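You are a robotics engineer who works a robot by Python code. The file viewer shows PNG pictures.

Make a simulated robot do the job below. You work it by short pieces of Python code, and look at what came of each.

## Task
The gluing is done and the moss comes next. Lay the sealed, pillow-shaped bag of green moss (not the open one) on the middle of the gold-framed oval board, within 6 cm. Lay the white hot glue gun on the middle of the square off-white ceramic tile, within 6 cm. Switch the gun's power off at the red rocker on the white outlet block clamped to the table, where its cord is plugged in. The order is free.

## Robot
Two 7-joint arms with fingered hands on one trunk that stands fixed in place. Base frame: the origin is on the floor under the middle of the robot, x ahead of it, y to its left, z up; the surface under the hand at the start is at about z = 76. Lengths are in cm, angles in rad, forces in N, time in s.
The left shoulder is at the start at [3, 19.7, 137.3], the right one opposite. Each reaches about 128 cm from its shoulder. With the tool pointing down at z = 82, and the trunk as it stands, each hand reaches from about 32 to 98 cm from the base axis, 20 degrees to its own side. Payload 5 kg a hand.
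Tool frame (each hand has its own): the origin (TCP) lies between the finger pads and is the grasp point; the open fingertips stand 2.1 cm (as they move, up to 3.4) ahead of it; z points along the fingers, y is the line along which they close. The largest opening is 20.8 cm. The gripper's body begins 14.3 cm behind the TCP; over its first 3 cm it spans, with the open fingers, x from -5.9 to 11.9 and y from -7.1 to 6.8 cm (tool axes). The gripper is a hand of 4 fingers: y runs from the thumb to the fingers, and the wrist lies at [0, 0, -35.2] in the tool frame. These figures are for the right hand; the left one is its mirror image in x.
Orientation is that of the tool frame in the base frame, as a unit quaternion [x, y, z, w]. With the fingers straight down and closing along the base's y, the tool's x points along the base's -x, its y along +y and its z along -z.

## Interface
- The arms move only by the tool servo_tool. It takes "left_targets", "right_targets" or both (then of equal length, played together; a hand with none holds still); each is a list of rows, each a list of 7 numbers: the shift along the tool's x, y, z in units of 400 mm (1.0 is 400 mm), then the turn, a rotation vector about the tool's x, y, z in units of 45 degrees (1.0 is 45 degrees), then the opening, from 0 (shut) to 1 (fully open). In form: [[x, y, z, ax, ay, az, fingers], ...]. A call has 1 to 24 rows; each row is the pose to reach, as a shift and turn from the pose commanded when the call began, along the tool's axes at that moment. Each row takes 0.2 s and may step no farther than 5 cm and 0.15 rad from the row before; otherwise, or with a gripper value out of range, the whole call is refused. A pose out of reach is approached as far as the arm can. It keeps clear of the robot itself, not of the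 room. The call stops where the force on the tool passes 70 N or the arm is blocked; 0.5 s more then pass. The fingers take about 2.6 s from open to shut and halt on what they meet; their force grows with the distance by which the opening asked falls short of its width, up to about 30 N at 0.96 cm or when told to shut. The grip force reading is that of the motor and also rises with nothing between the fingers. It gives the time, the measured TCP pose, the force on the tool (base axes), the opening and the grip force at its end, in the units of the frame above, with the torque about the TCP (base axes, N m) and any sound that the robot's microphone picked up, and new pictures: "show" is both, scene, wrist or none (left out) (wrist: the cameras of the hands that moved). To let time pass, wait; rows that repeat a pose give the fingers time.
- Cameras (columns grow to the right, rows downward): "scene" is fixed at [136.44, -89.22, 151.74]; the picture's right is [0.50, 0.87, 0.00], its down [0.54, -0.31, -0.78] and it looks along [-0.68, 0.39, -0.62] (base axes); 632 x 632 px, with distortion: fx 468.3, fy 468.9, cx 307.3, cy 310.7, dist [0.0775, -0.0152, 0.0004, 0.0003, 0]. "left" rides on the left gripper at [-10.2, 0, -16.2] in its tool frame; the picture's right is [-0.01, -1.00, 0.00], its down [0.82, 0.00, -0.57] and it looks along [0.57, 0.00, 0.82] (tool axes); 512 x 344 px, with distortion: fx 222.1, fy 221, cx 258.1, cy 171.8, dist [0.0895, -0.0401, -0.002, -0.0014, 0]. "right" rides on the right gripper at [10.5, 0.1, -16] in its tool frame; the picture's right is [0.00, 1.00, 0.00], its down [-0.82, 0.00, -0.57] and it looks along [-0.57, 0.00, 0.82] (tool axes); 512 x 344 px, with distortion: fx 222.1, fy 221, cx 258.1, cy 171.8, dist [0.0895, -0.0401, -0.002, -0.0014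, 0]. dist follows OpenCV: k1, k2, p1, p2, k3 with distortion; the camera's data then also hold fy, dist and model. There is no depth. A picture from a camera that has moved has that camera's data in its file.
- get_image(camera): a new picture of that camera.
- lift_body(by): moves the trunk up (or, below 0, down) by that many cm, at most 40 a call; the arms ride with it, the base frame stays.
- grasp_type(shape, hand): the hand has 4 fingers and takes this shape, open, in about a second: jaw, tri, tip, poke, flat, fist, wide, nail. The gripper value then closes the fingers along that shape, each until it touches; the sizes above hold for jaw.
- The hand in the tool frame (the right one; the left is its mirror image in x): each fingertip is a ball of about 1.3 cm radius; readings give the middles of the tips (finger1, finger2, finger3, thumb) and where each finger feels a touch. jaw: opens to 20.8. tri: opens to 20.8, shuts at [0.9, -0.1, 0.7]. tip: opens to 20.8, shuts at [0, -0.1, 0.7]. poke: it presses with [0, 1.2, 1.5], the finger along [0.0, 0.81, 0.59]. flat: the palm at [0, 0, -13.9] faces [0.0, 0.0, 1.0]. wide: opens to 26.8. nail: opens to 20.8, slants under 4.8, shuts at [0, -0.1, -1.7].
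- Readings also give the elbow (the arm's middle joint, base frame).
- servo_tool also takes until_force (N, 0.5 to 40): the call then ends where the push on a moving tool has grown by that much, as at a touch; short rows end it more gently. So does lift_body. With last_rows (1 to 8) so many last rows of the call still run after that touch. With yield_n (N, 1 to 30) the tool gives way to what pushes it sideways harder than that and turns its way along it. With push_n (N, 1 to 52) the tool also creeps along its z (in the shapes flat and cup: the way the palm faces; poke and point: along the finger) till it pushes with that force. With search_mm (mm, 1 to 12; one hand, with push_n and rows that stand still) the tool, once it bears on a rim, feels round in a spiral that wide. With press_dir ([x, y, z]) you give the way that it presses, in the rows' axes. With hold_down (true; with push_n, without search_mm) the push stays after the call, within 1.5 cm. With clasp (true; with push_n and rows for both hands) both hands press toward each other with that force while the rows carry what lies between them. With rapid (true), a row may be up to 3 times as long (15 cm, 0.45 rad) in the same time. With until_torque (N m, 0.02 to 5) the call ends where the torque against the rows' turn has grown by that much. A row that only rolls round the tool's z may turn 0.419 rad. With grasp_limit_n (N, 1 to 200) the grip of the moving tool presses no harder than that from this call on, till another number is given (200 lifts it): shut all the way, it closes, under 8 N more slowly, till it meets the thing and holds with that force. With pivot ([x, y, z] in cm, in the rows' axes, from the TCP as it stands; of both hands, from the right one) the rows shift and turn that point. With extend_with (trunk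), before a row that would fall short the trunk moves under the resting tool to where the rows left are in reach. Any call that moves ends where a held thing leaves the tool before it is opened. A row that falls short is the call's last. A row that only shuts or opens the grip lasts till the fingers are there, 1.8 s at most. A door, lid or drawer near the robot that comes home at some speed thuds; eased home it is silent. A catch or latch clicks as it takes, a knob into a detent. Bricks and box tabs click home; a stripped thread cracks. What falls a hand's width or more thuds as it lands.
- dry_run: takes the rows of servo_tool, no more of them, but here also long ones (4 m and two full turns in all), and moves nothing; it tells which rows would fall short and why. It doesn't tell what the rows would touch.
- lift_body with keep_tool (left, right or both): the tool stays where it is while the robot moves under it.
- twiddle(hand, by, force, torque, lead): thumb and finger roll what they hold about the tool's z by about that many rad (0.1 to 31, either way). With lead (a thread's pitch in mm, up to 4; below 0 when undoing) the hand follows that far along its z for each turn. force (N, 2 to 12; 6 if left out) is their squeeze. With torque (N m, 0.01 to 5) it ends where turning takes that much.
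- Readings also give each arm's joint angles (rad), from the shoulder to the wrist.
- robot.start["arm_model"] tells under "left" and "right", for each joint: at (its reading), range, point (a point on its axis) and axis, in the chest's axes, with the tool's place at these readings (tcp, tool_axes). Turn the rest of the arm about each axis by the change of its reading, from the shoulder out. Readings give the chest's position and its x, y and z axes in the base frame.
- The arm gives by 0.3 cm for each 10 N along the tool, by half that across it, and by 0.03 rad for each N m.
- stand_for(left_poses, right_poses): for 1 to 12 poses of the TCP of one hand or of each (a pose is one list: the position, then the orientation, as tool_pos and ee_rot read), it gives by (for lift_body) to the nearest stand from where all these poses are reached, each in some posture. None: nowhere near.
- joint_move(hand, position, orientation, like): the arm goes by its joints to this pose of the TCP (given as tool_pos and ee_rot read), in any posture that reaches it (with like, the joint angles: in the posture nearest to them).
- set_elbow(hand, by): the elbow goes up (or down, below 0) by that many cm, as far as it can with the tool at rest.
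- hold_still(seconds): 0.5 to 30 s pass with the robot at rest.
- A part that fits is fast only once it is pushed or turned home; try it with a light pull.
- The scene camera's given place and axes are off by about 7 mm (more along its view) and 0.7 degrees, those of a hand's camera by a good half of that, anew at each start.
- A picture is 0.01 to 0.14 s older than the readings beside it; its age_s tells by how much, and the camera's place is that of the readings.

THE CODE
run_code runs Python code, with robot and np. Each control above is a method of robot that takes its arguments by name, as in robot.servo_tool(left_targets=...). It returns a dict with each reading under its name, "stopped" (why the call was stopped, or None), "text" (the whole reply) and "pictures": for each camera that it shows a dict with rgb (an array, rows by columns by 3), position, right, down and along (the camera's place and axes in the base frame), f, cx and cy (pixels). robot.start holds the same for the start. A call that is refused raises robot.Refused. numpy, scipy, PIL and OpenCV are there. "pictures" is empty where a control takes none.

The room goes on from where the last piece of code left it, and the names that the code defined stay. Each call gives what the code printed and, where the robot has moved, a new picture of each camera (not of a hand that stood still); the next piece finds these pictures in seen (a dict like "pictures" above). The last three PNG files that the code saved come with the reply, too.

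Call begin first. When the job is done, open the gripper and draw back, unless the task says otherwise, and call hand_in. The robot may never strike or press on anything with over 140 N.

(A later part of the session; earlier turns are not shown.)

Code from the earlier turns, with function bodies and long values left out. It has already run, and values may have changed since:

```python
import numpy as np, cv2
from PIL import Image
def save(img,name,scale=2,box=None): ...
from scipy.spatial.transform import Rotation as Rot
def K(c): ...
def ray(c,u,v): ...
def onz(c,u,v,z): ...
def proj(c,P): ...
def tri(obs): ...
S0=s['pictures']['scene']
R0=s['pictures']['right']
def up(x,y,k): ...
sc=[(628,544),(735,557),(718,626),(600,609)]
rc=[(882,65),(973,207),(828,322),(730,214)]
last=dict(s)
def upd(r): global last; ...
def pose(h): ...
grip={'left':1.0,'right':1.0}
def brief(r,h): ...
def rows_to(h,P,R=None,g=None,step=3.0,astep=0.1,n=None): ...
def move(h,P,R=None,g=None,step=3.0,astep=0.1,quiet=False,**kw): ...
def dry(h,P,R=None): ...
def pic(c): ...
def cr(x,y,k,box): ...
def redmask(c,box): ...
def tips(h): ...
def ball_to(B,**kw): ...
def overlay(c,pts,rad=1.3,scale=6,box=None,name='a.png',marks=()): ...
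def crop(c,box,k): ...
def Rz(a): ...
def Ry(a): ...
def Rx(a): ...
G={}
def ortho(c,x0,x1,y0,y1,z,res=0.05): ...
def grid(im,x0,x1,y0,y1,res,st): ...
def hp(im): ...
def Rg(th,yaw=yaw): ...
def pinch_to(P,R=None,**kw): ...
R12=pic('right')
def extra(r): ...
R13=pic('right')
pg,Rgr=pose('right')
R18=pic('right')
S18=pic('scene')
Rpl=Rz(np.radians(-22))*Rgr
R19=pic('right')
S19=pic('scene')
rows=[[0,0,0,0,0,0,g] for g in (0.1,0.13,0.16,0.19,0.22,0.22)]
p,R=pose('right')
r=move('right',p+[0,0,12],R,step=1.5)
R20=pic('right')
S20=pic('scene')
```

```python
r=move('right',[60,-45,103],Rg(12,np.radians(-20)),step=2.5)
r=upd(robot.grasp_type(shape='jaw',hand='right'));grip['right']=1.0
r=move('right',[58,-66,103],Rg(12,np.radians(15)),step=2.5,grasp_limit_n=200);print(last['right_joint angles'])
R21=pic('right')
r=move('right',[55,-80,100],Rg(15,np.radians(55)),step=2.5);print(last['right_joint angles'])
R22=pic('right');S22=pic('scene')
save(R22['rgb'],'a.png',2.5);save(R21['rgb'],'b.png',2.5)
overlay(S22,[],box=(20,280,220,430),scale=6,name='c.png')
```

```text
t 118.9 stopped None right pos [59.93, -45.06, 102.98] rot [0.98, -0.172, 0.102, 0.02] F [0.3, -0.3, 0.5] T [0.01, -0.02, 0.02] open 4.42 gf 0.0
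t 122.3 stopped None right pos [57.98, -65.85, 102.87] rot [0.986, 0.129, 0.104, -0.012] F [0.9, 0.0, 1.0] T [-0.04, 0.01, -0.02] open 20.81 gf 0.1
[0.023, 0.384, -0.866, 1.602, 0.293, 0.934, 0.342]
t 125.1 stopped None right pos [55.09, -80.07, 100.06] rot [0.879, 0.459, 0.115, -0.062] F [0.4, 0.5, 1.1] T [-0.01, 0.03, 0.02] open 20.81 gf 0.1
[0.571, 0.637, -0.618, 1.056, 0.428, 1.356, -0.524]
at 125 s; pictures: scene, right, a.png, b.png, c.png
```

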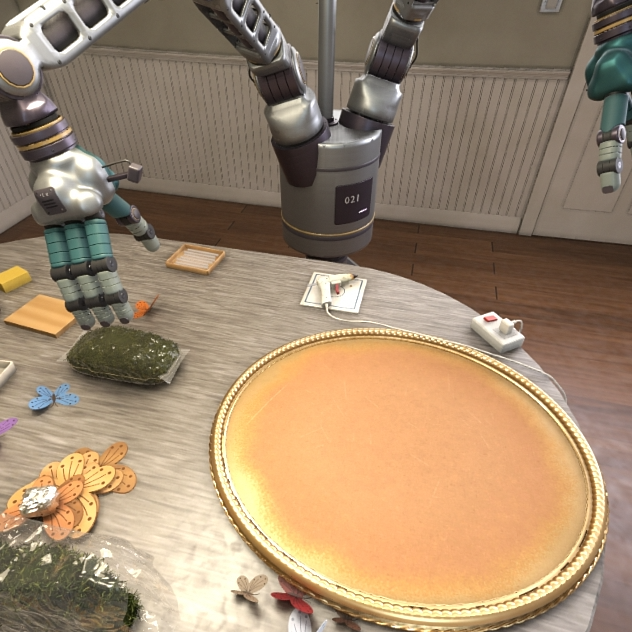

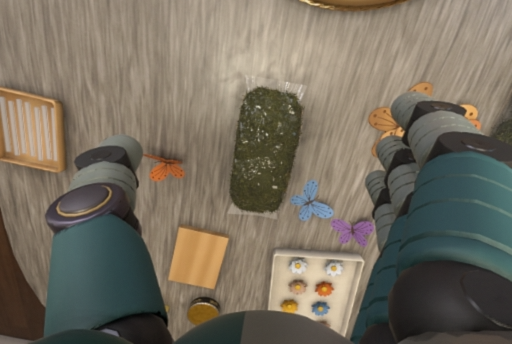

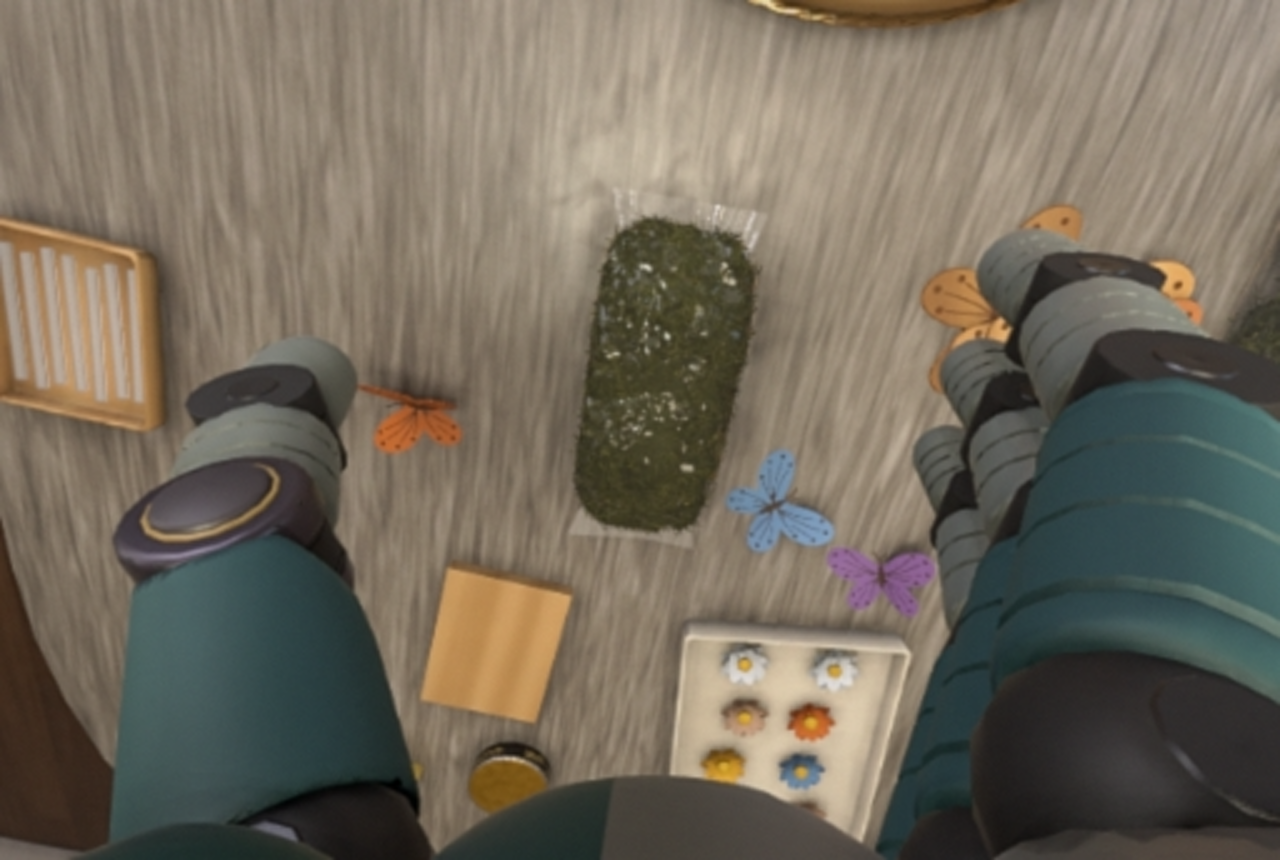

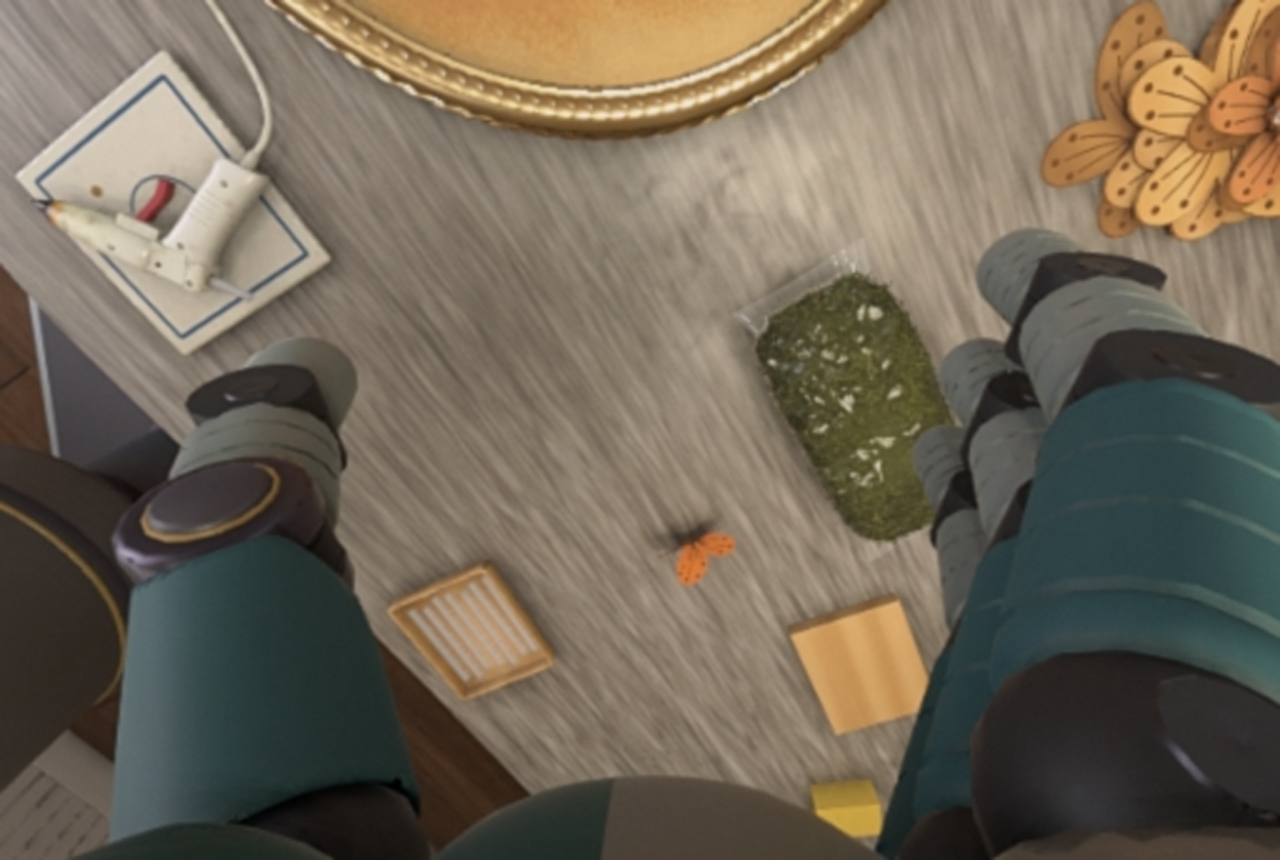

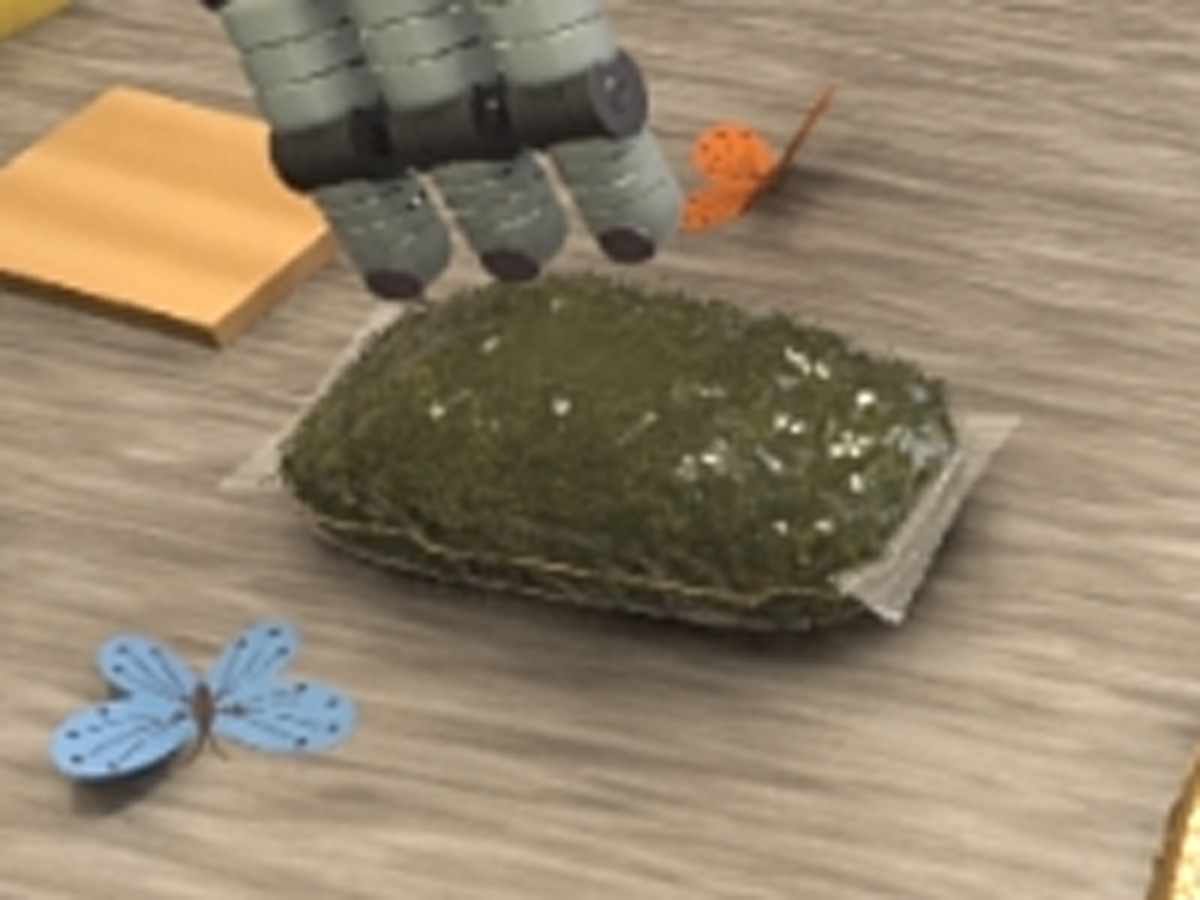

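```python
from scipy.optimize import least_squares
def corr(c,x):
    M=np.stack([c['right'],c['down'],c['along']],1); M2=M@Rot.from_rotvec(x[:3]).as_matrix()
    d=dict(c); d['position']=np.array(c['position'])+M@x[3:]; d['right'],d['down'],d['along']=M2.T; return d
bb=(170,70)
tile=[(42.3,-32.4,76.8),(53.0,-21.6,76.8),(63.5,-32.0,76.8),(52.8,-42.8,76.8)]
obsR=[(R12,G['s_butt'][0],cr(529,475,6,bb)),(R12,G['s_top'][0],cr(518,763,6,bb)),(R12,G['s_barrel'][0],cr(361,916,6,bb)),(R12,G['nozzle'][0],cr(75,972,6,bb)),(R12,G['stick'][0],cr(755,777,6,bb)),
 (R13,G['s_butt'][0],cr(526,481,6,bb)),(R13,G['s_top'][0],cr(510,858,6,bb)),(R13,G['s_barrel'][0],cr(298,1060,6,bb)),(R13,G['stick'][0],cr(817,877,6,bb))]
obsR+=[(R0,np.array(t),up(*q,2.5)) for t,q in zip(tile,rc)]
obsR+=[(R21,np.array(t),up(*q,2.5)) for t,q in zip(tile,[(185,353),(16,178),(163,50),(330,258)])]
obsS=[(S0,np.array(t),up(*q,2)) for t,q in zip(tile,sc)]
obsS+=[(S0,G[k][0],cr(*q,11,(455,380))) for k,q in [('s_butt',(642,706)),('s_top',(418,427)),('s_barrel',(461,223)),('stick',(152,512))]]
obsS+=[(S0,np.array([84.27,-8.8,80.0]),(489.7,318.0))]
def fit(obs,sr,st):
    f=lambda x: np.concatenate([np.concatenate([proj(corr(c,x),P)[0]-np.array(uv) for c,P,uv in obs]),x[:3]/sr,x[3:]/st])
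    o=least_squares(f,np.zeros(6)); print(o.x*[57.3,57.3,57.3,1,1,1],np.abs(o.fun[:-6]).max().round(2)); return o.x
xR=fit(obsR,0.008,0.4);xS=fit(obsS,0.012,0.7)
cR=lambda c:corr(c,xR); cS=lambda c:corr(c,xS)
bS=(20,280)
B1=tri([(cR(R22),*up(614,188,2.5)),(cR(R21),*up(737,314,2.5)),(cS(S22),*cr(1020,417,6,bS))]);print(B1)
B2=tri([(cR(R22),*up(766,213,2.5)),(cR(R21),*up(863,240,2.5)),(cS(S22),*cr(897,625,6,bS))]);print(B2)
B3=tri([(cR(R22),*up(692,547,2.5)),(cS(S22),*cr(220,489,6,bS))]);print(B3)
print('blue',tri([(cR(R22),*up(773,507,2.5)),(cS(S22),*cr(203,707,6,bS))]),tri([(cR(R22),*up(783,452,2.5)),(cS(S22),*cr(356,715,6,bS))]))
print('orange tip',tri([(cR(R22),*up(361,388,2.5)),(cS(S22),*cr(833,90,6,bS))]))
ims=[grid(ortho(c,25,75,-110,-60,79,0.08),25,75,-110,-60,0.08,5) for c in (cR(R22),cS(S0))]
Image.fromarray(np.hstack(ims)).save('a.png')
Image.fromarray(grid(ortho(cS(S0),58,138,-88,-8,77.3,0.08),58,138,-88,-8,0.08,10)).save('b.png')
```

```text
[-0.25 -0.44 -0.53  0.25  0.84 -0.16] 2.96
[-0.49  0.18  0.42 -0.17 -0.33  0.29] 1.9
(array([ 57.48, -73.03,  79.37]), [0.32, 0.23, 0.52])
(array([ 64.66, -79.97,  78.83]), [0.37, 0.17, 0.53])
(array([ 46.66, -98.52,  79.27]), [0.45, 0.45])
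blue (array([  53.65, -100.93,   76.1 ]), [0.5, 0.5]) (array([ 56.99, -96.66,  76.5 ]), [0.4, 0.4])
orange tip (array([ 34.72, -73.38,  79.79]), [0.24, 0.24])
at 125 s; pictures: a.png, b.png
```

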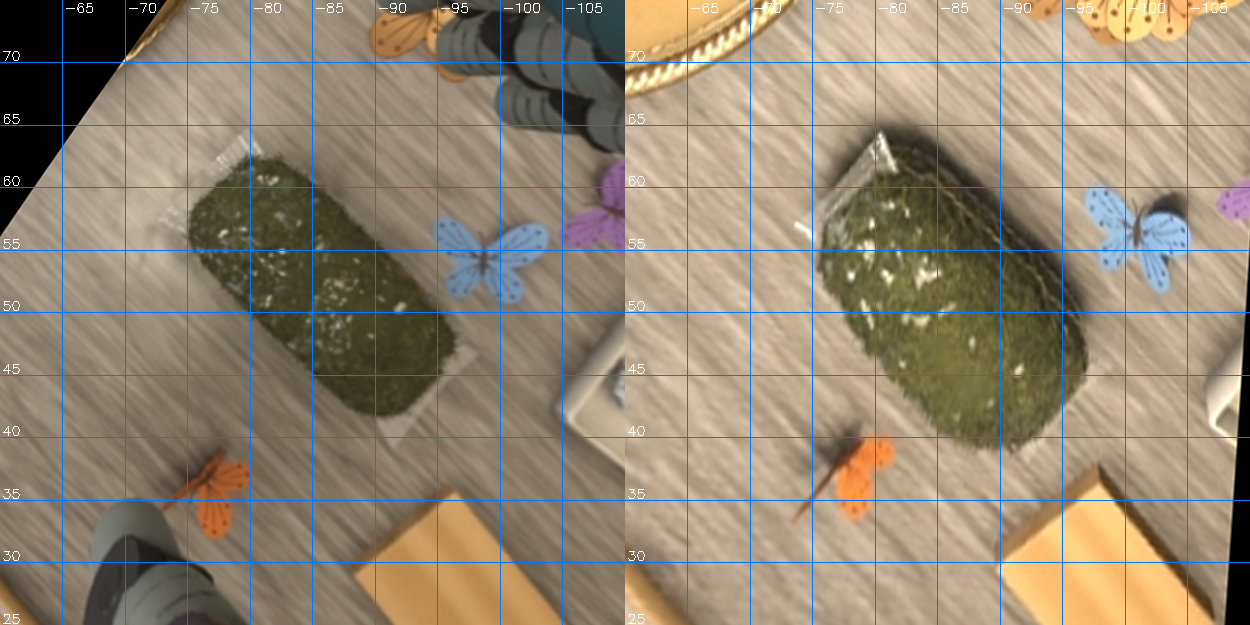

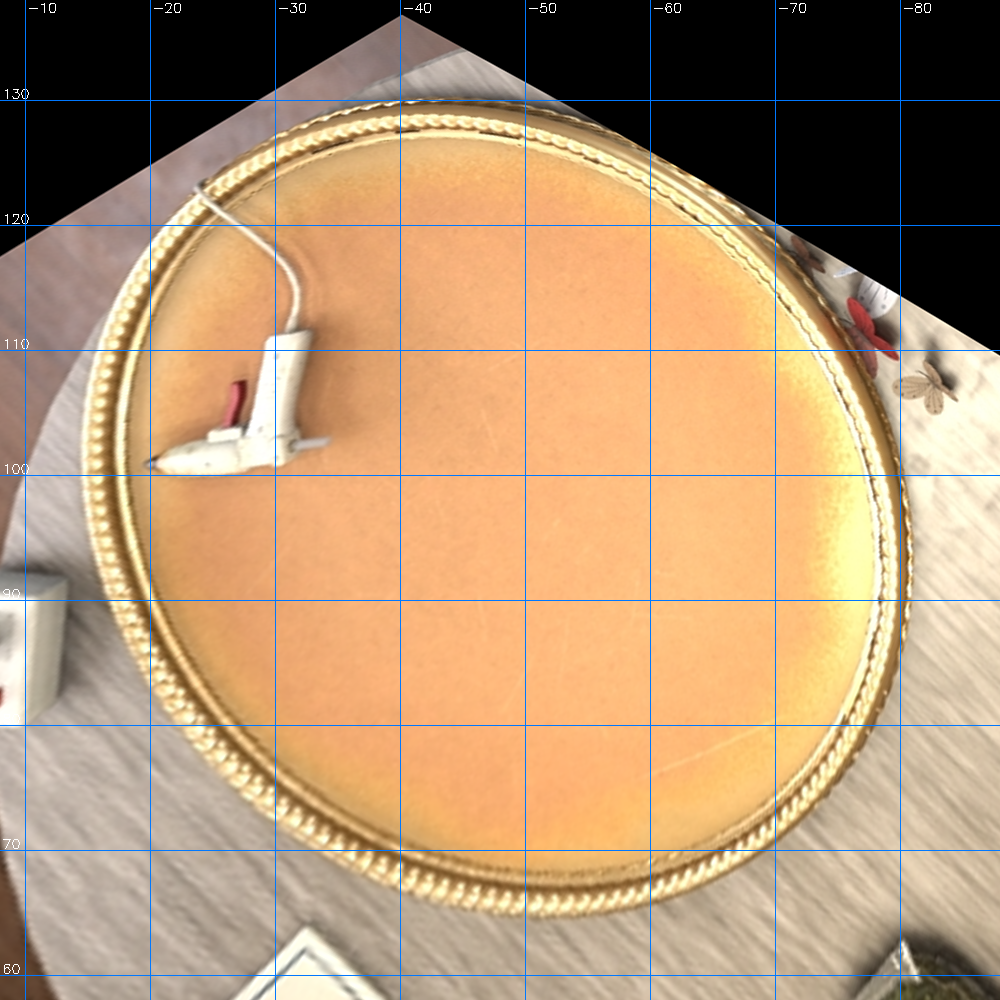

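```python
RB=Rg(12,np.radians(46.5))
dry('right',[52,-85.5,79.3],RB)
r=move('right',[52,-85.5,92],RB,g=0.70,step=2)
r=move('right',[52,-85.5,85.5],RB,step=1,until_force=3);extra(r)
print(tips('right'))
R23=pic('right');S23=pic('scene')
save(R23['rgb'],'a.png',2.5)
overlay(S23,[],box=(20,280,220,430),scale=6,name='c.png')
```

```text
every row is in reach
right fingertips at the last pose, as now bent (base frame): [[63.1, -90.9, 79.2], [60.6, -93.4, 78.4], [58.1, -96.1, 77.8], [43.5, -77.3, 78.7]]
t 127.2 stopped None right pos [51.94, -85.6, 91.93] rot [0.914, 0.391, 0.098, -0.04] F [-0.4, 0.8, 0.6] T [0.01, -0.02, 0.01] open 14.38 gf 0.0
t 130.2 stopped None right pos [52.04, -85.53, 85.48] rot [0.914, 0.391, 0.098, -0.041] F [0.8, 0.4, -0.2] T [0.03, 0.0, -0.01] open 14.38 gf 0.0
[]
[[ 60.86 -88.7   85.48]
 [ 58.33 -91.28  84.63]
 [ 55.79 -93.84  83.92]
 [ 45.81 -79.36  84.92]]
at 130 s; pictures: scene, right, a.png, c.png
```

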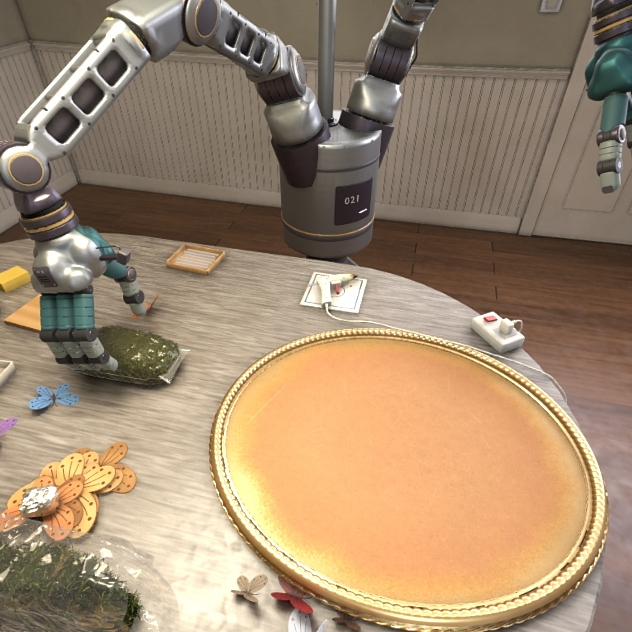

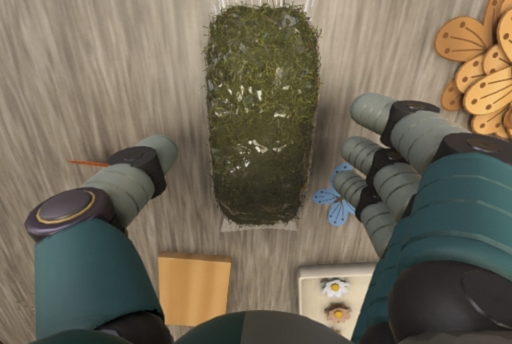

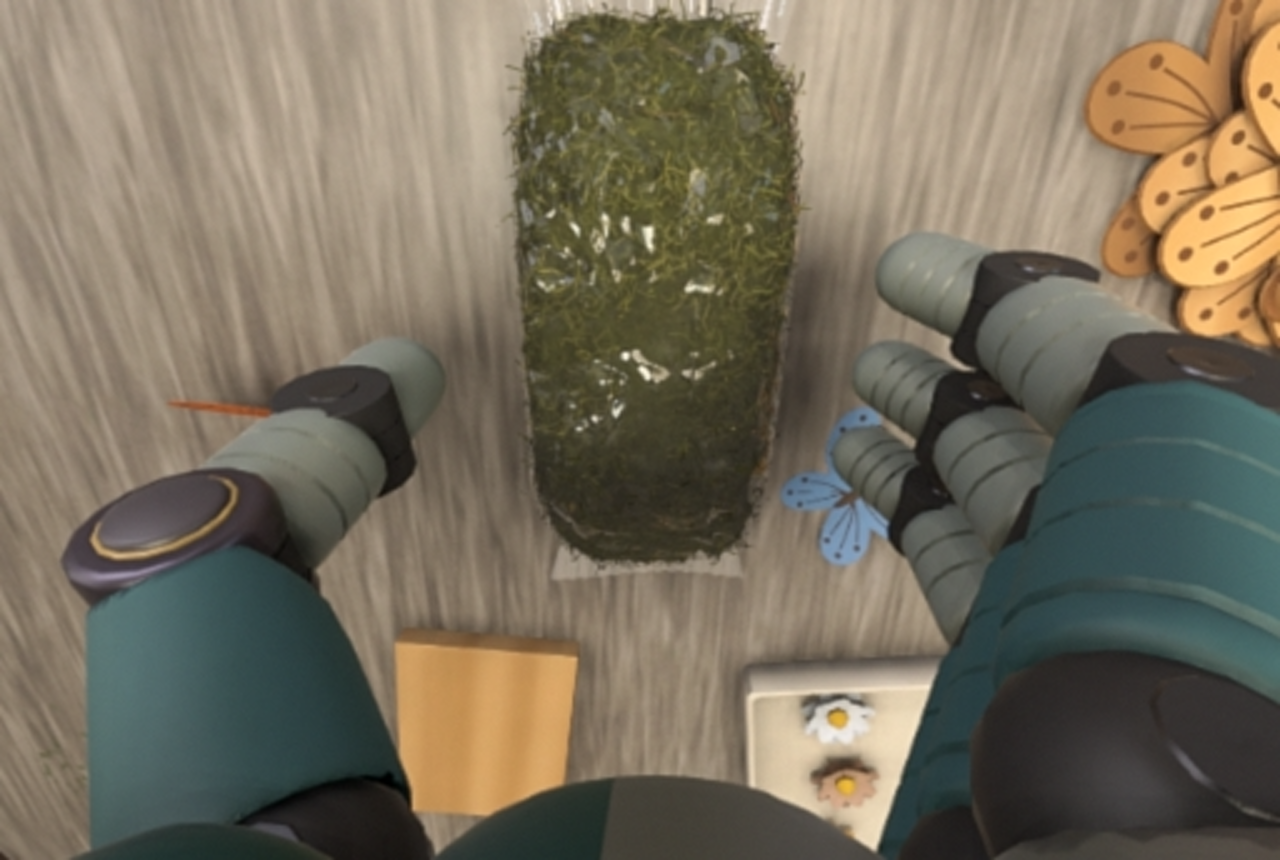

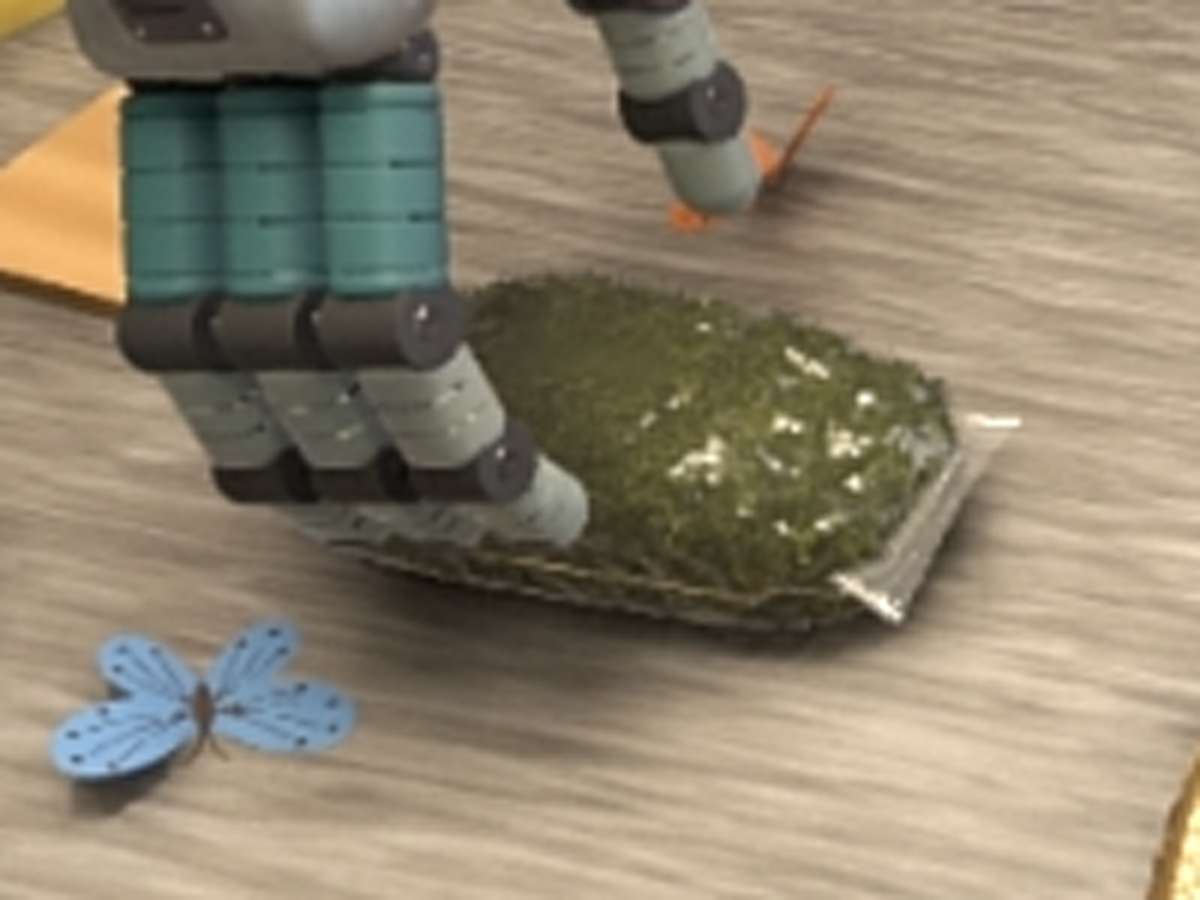

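```python
c=cR(R23)
e1=onz(c,*up(660,12,2.5),79.3);e2=onz(c,*up(648,560,2.5),79.3)
l=onz(c,*up(522,330,2.5),79.3);rr=onz(c,*up(787,330,2.5),79.3)
print(e1,e2,(e1+e2)/2,l,rr,(l+rr)/2,np.linalg.norm(l-rr))
ax=np.array([np.cos(np.radians(46.5)),np.sin(np.radians(46.5)),0]);ac=np.array([ax[1],-ax[0],0])
ctr=ax*(((e1+e2)/2)@ax)+ac*(((l+rr)/2)@ac);print(ctr)
r=move('right',[ctr[0],ctr[1],82.5],RB,step=0.8,g=0.67,until_force=2.5);extra(r)
if not r['stopped']:
    r=move('right',[ctr[0],ctr[1],79.45],RB,step=0.3,until_force=2.5);extra(r)
print(tips('right'))
R24=pic('right');S24=pic('scene')
save(R24['rgb'],'a.png',2.5)
overlay(S24,[],box=(20,280,220,430),scale=6,name='c.png')
```

```text
[ 60.58 -77.17  79.3 ] [ 44.05 -93.95  79.3 ] [ 52.32 -85.56  79.3 ] [ 48.5  -81.18  79.3 ] [ 56.98 -89.22  79.3 ] [ 52.74 -85.2   79.3 ] 11.685939089654406
[ 52.36 -85.6    0.  ]
t 131.9 stopped None right pos [52.25, -85.65, 82.58] rot [0.913, 0.395, 0.094, -0.042] F [0.5, -0.1, 0.0] T [0.02, -0.02, 0.0] open 13.8 gf 0.0
[]
t 134.6 stopped None right pos [52.5, -85.49, 79.47] rot [0.914, 0.392, 0.094, -0.043] F [0.7, 0.8, -0.6] T [-0.01, 0.05, -0.01] open 13.8 gf 0.1
[]
[[ 61.04 -88.37  79.46]
 [ 58.52 -91.    78.61]
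 [ 56.04 -93.7   77.91]
 [ 46.41 -79.48  78.92]]
at 135 s; pictures: scene, right, a.png, c.png
```

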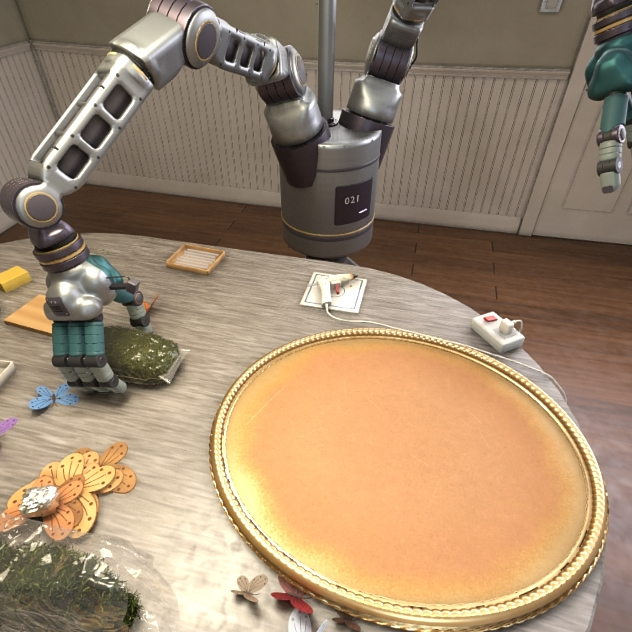

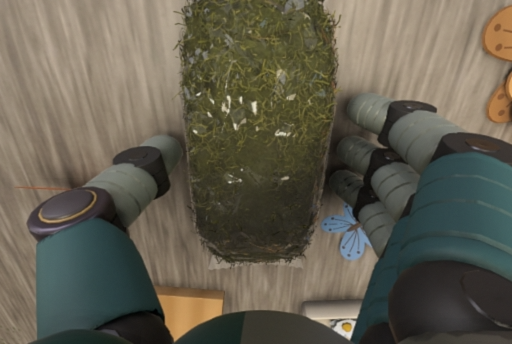

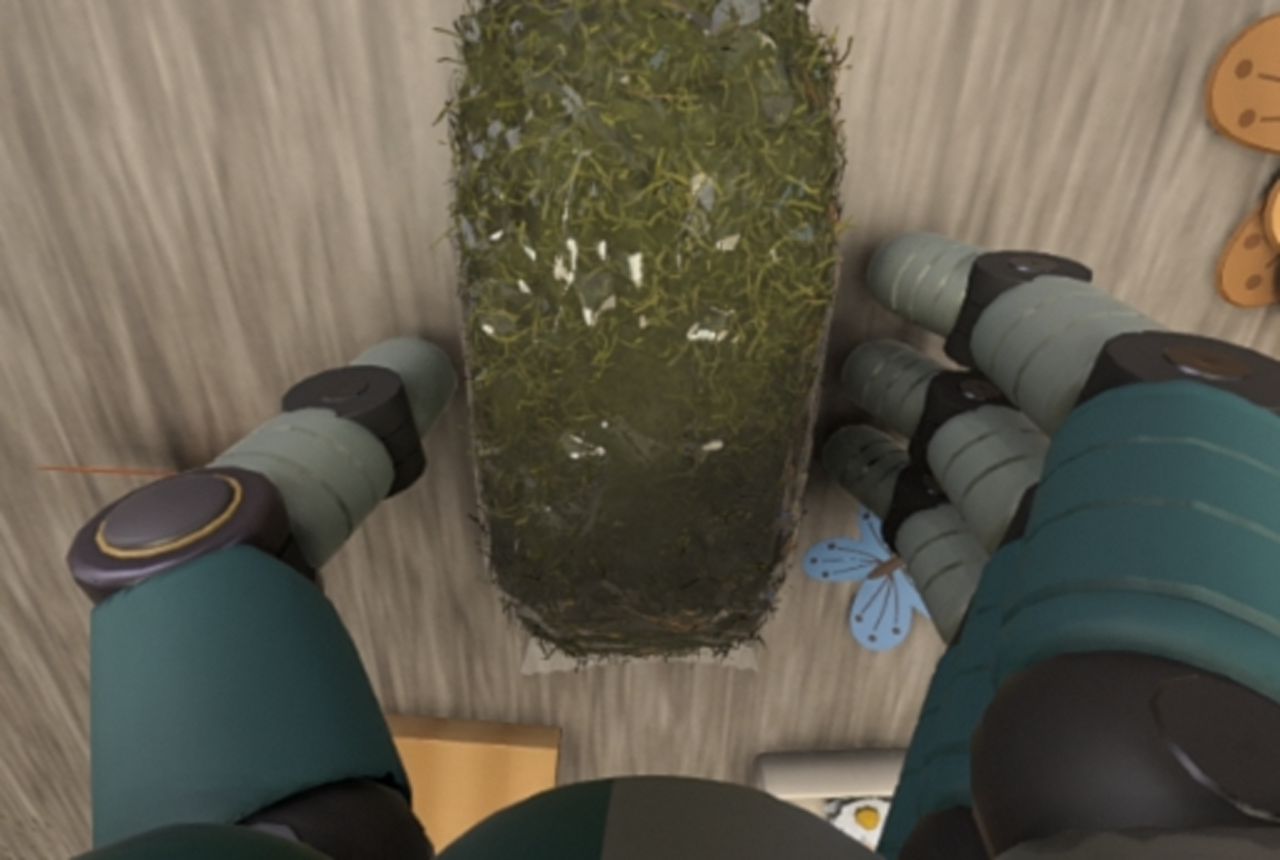

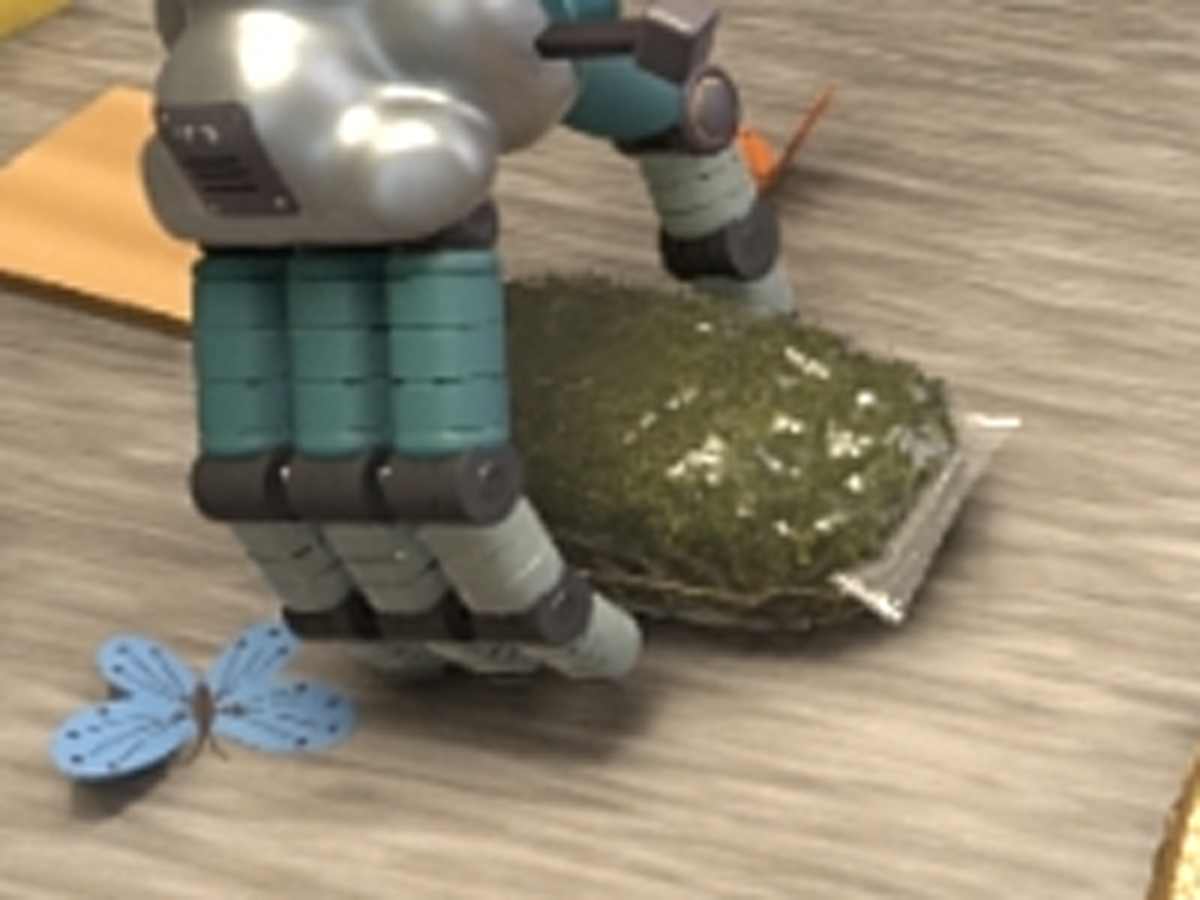

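```python
rows=[[0,0,0,0,0,0,g] for g in (0.63,0.6,0.57,0.54,0.5,0.45,0.4,0.4)]
r=upd(robot.servo_tool(right_targets=rows,grasp_limit_n=10));grip['right']=0.4
brief(r,'right');extra(r);print(r['right_fingertips'])
pb,Rb=pose('right')
R25=pic('right')
if r['right_grasp_force']>5:
    r=move('right',pb+[0,0,3],Rb,step=0.4);extra(r)
    r=upd(robot.hold_still(seconds=0.8));brief(r,'right');extra(r)
R26=pic('right');S26=pic('scene')
Image.fromarray(np.vstack([R25['rgb'],R26['rgb']])).resize((768,1032)).save('a.png')
overlay(S26,[],box=(20,280,220,430),scale=6,name='c.png')
```

```text
t 138.7 stopped None right pos [52.5, -85.49, 79.45] rot [0.914, 0.392, 0.094, -0.042] F [-0.4, -0.6, 1.1] T [0.01, 0.01, 0.02] open 7.7 gf 2.6
['left_mean force: [-0.07, -0.04, 0.04]', 'right_mean force: [-0.09, 0.18, -0.04]']
[[3.76, 5.05, 0.87], [0.01, 5.17, 0.82], [-3.68, 5.19, 0.79], [0.0, -5.25, 0.54]]
at 139 s; pictures: scene, right, a.png, c.png
```

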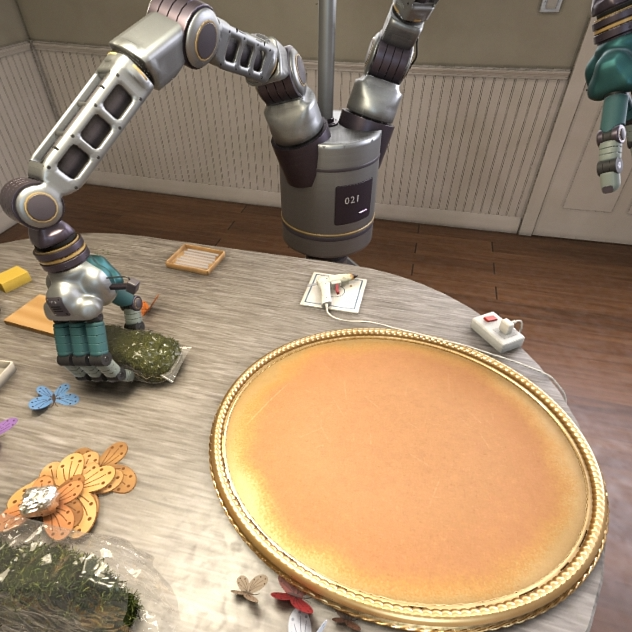

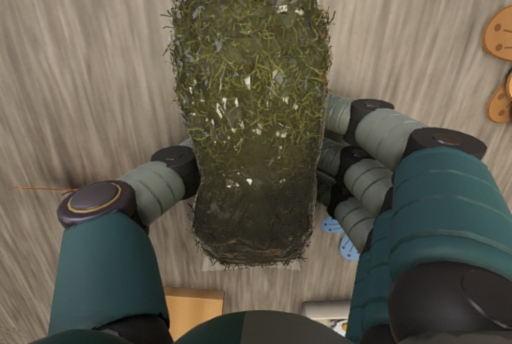

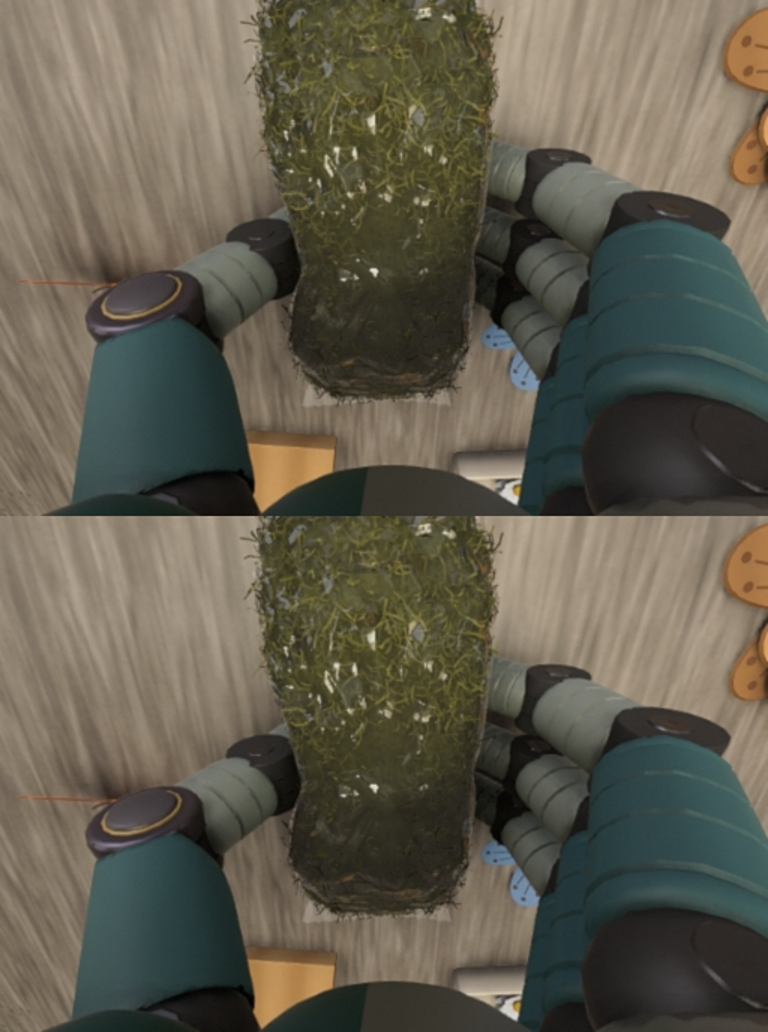

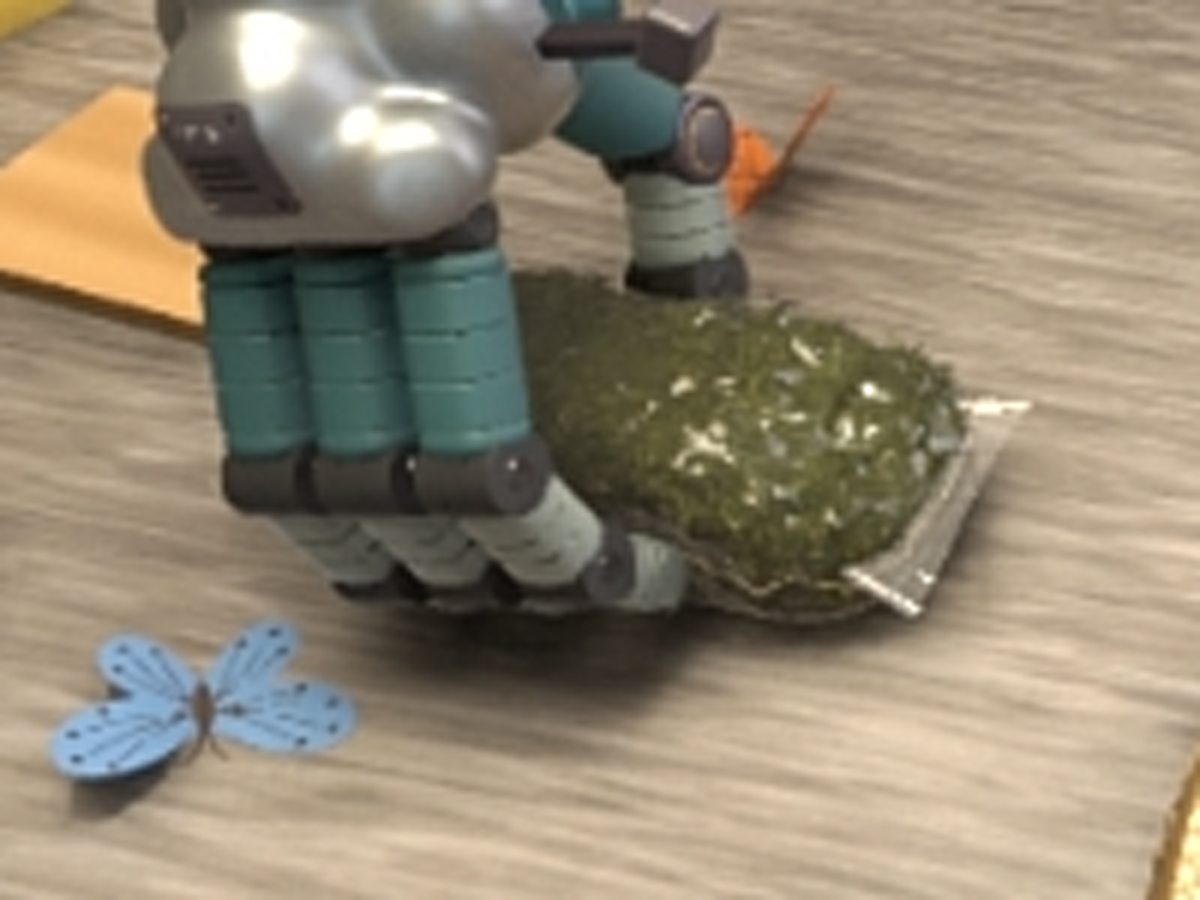

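```python
rows=[[0,0,0,0,0,0,g] for g in (0.37,0.34,0.33,0.33)]
r=upd(robot.servo_tool(right_targets=rows));grip['right']=0.33
brief(r,'right');extra(r);print(r['right_fingertips'])
pb,Rb=pose('right')
R25=pic('right')
r=move('right',pb+[0,0,3.5],Rb,step=0.4);extra(r)
r=upd(robot.hold_still(seconds=1.0));brief(r,'right');extra(r)
R26=pic('right');S26=pic('scene')
Image.fromarray(np.vstack([R25['rgb'],R26['rgb']])).resize((768,1032)).save('a.png')
overlay(S26,[],box=(20,280,220,430),scale=6,name='c.png')
```

```text
t 140.2 stopped None right pos [52.51, -85.49, 79.46] rot [0.914, 0.392, 0.094, -0.042] F [0.6, -0.4, -0.7] T [0.0, 0.0, 0.04] open 6.56 gf 1.5
['left_mean force: [0.07, 0.02, -0.14]', 'right_mean force: [0.18, -0.03, 0.23]']
[[3.73, 4.54, 0.78], [-0.03, 4.66, 0.81], [-3.69, 4.6, 0.72], [-0.03, -4.54, 0.53]]
t 142.6 stopped None right pos [52.4, -85.51, 82.93] rot [0.915, 0.391, 0.093, -0.042] F [-0.3, 0.3, -1.9] T [-0.03, -0.04, -0.02] open 6.67 gf 0.6
[]
t 143.7 stopped None right pos [52.41, -85.48, 82.94] rot [0.915, 0.391, 0.094, -0.042] F [-0.1, -0.3, -0.9] T [0.0, 0.0, 0.02] open 6.67 gf 0.5
['left_mean force: [0.12, 0.14, -0.05]', 'right_mean force: [0.04, 0.17, -1.09]']
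at 144 s; pictures: scene, right, a.png, c.png
```

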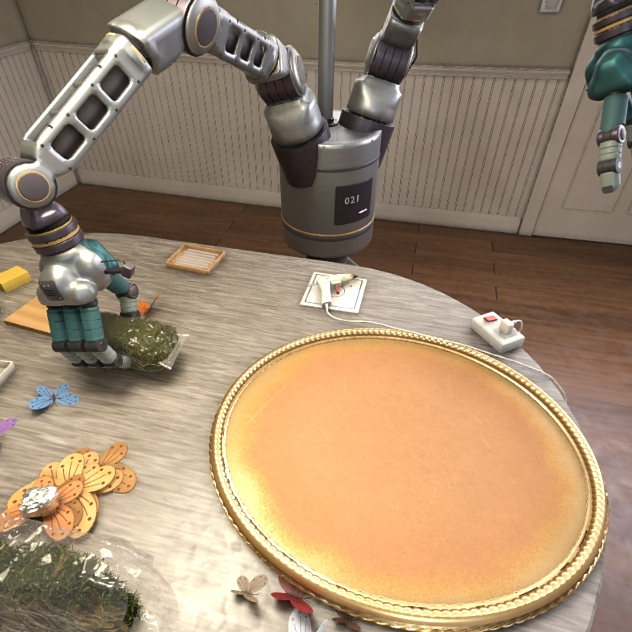

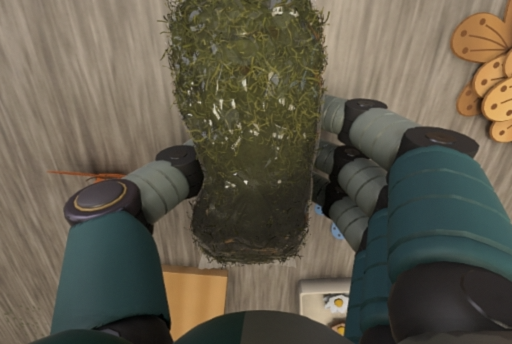

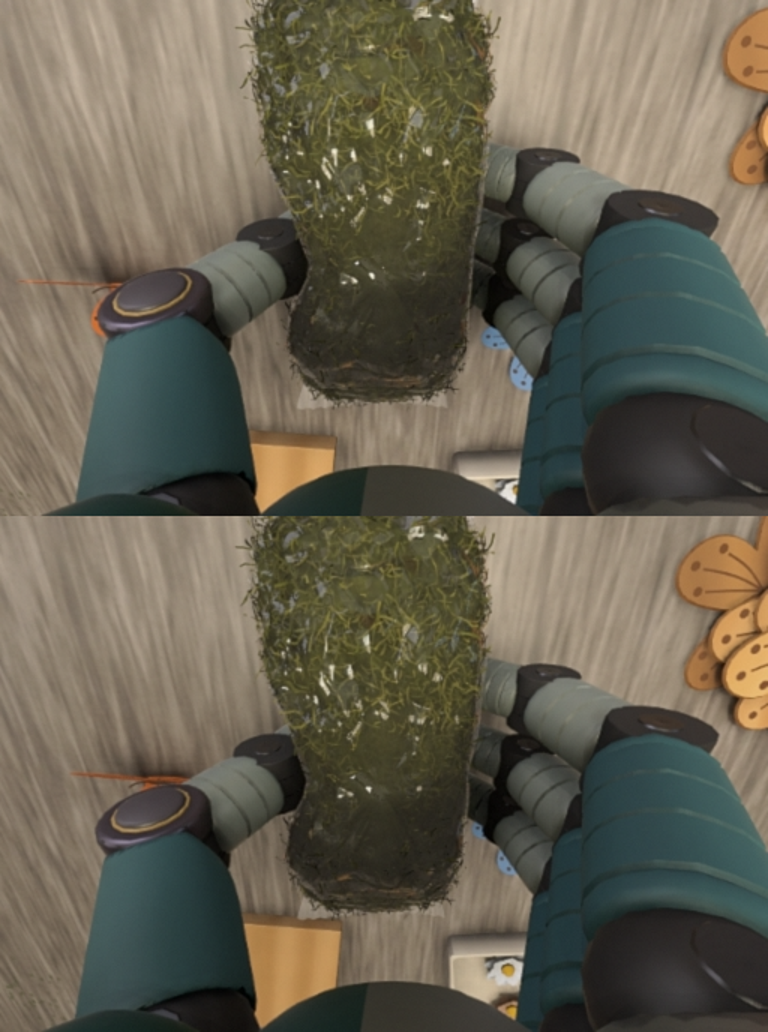

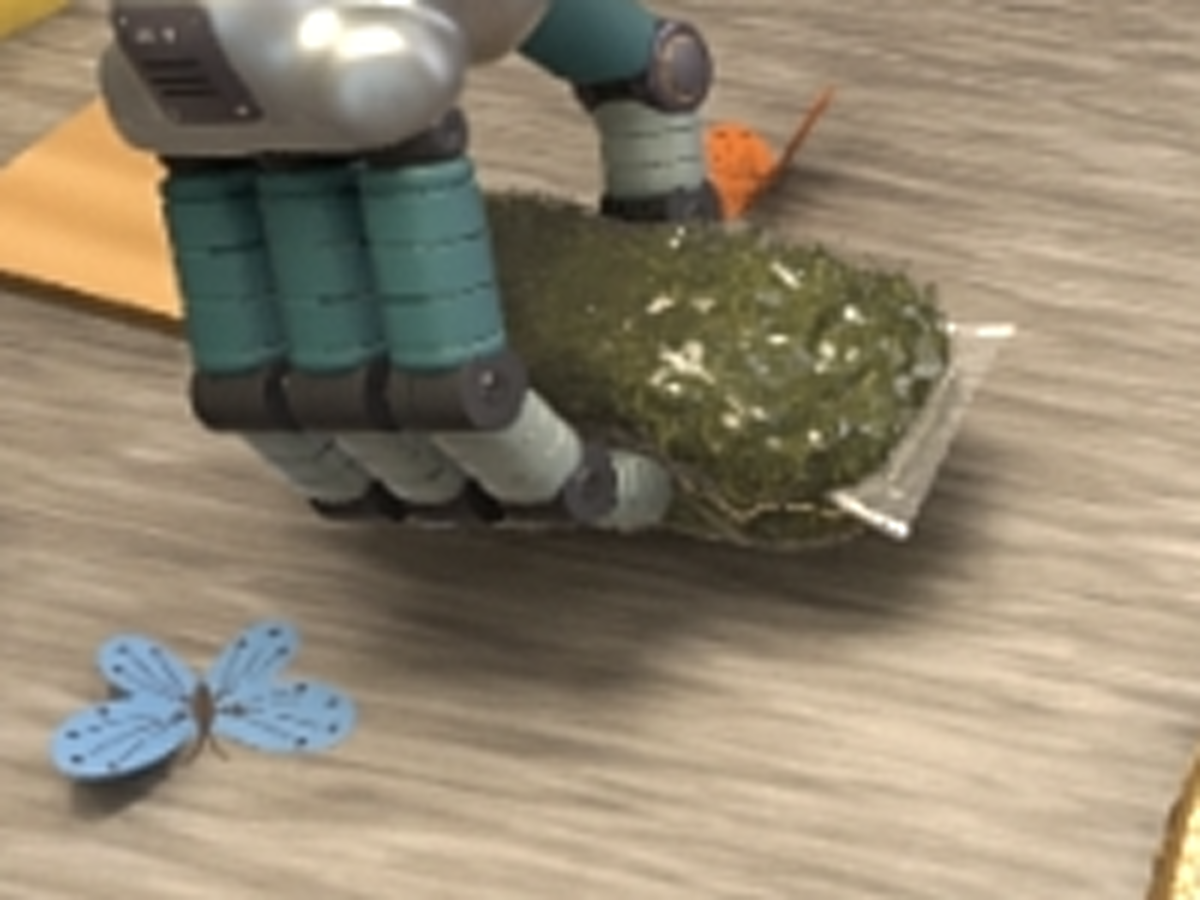

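```python
r=move('right',[53,-85,87],Rb,step=0.6);extra(r)
RP=Rg(13,np.radians(-17))
dry('right',[97.6,-48,86],RP);dry('right',[97.6,-48,80.4],RP)
r=move('right',[76,-66,87],Rg(12.5,np.radians(14)),step=1.3,astep=0.04);extra(r)
R27=pic('right')
r=upd(robot.hold_still(seconds=0.6));extra(r)
Image.fromarray(np.vstack([R26['rgb'],R27['rgb']])).resize((768,1032)).save('a.png')
```

```text
t 149.6 stopped None right pos [52.88, -84.94, 86.95] rot [0.915, 0.391, 0.093, -0.042] F [0.0, 0.0, -0.4] T [0.01, 0.03, 0.0] open 6.67 gf 0.3
[]
every row is in reach
right fingertips at the last pose, as now bent (base frame): [[99.9, -53.4, 86.2], [96.4, -52.4, 85.5], [93.0, -51.2, 84.6], [99.1, -43.2, 85.7]]
every row is in reach
right fingertips at the last pose, as now bent (base frame): [[99.9, -53.4, 80.6], [96.4, -52.4, 79.9], [93.0, -51.2, 79.0], [99.1, -43.2, 80.1]]
t 155.0 stopped None right pos [76.07, -65.95, 87.16] rot [0.986, 0.124, 0.11, -0.013] F [0.6, 0.2, -0.6] T [-0.01, -0.02, -0.01] open 6.66 gf 0.4
[]
['left_mean force: [-0.15, 0.13, 0.1]', 'right_mean force: [-0.22, -0.26, -1.0]']
at 156 s; pictures: scene, right, a.png
```

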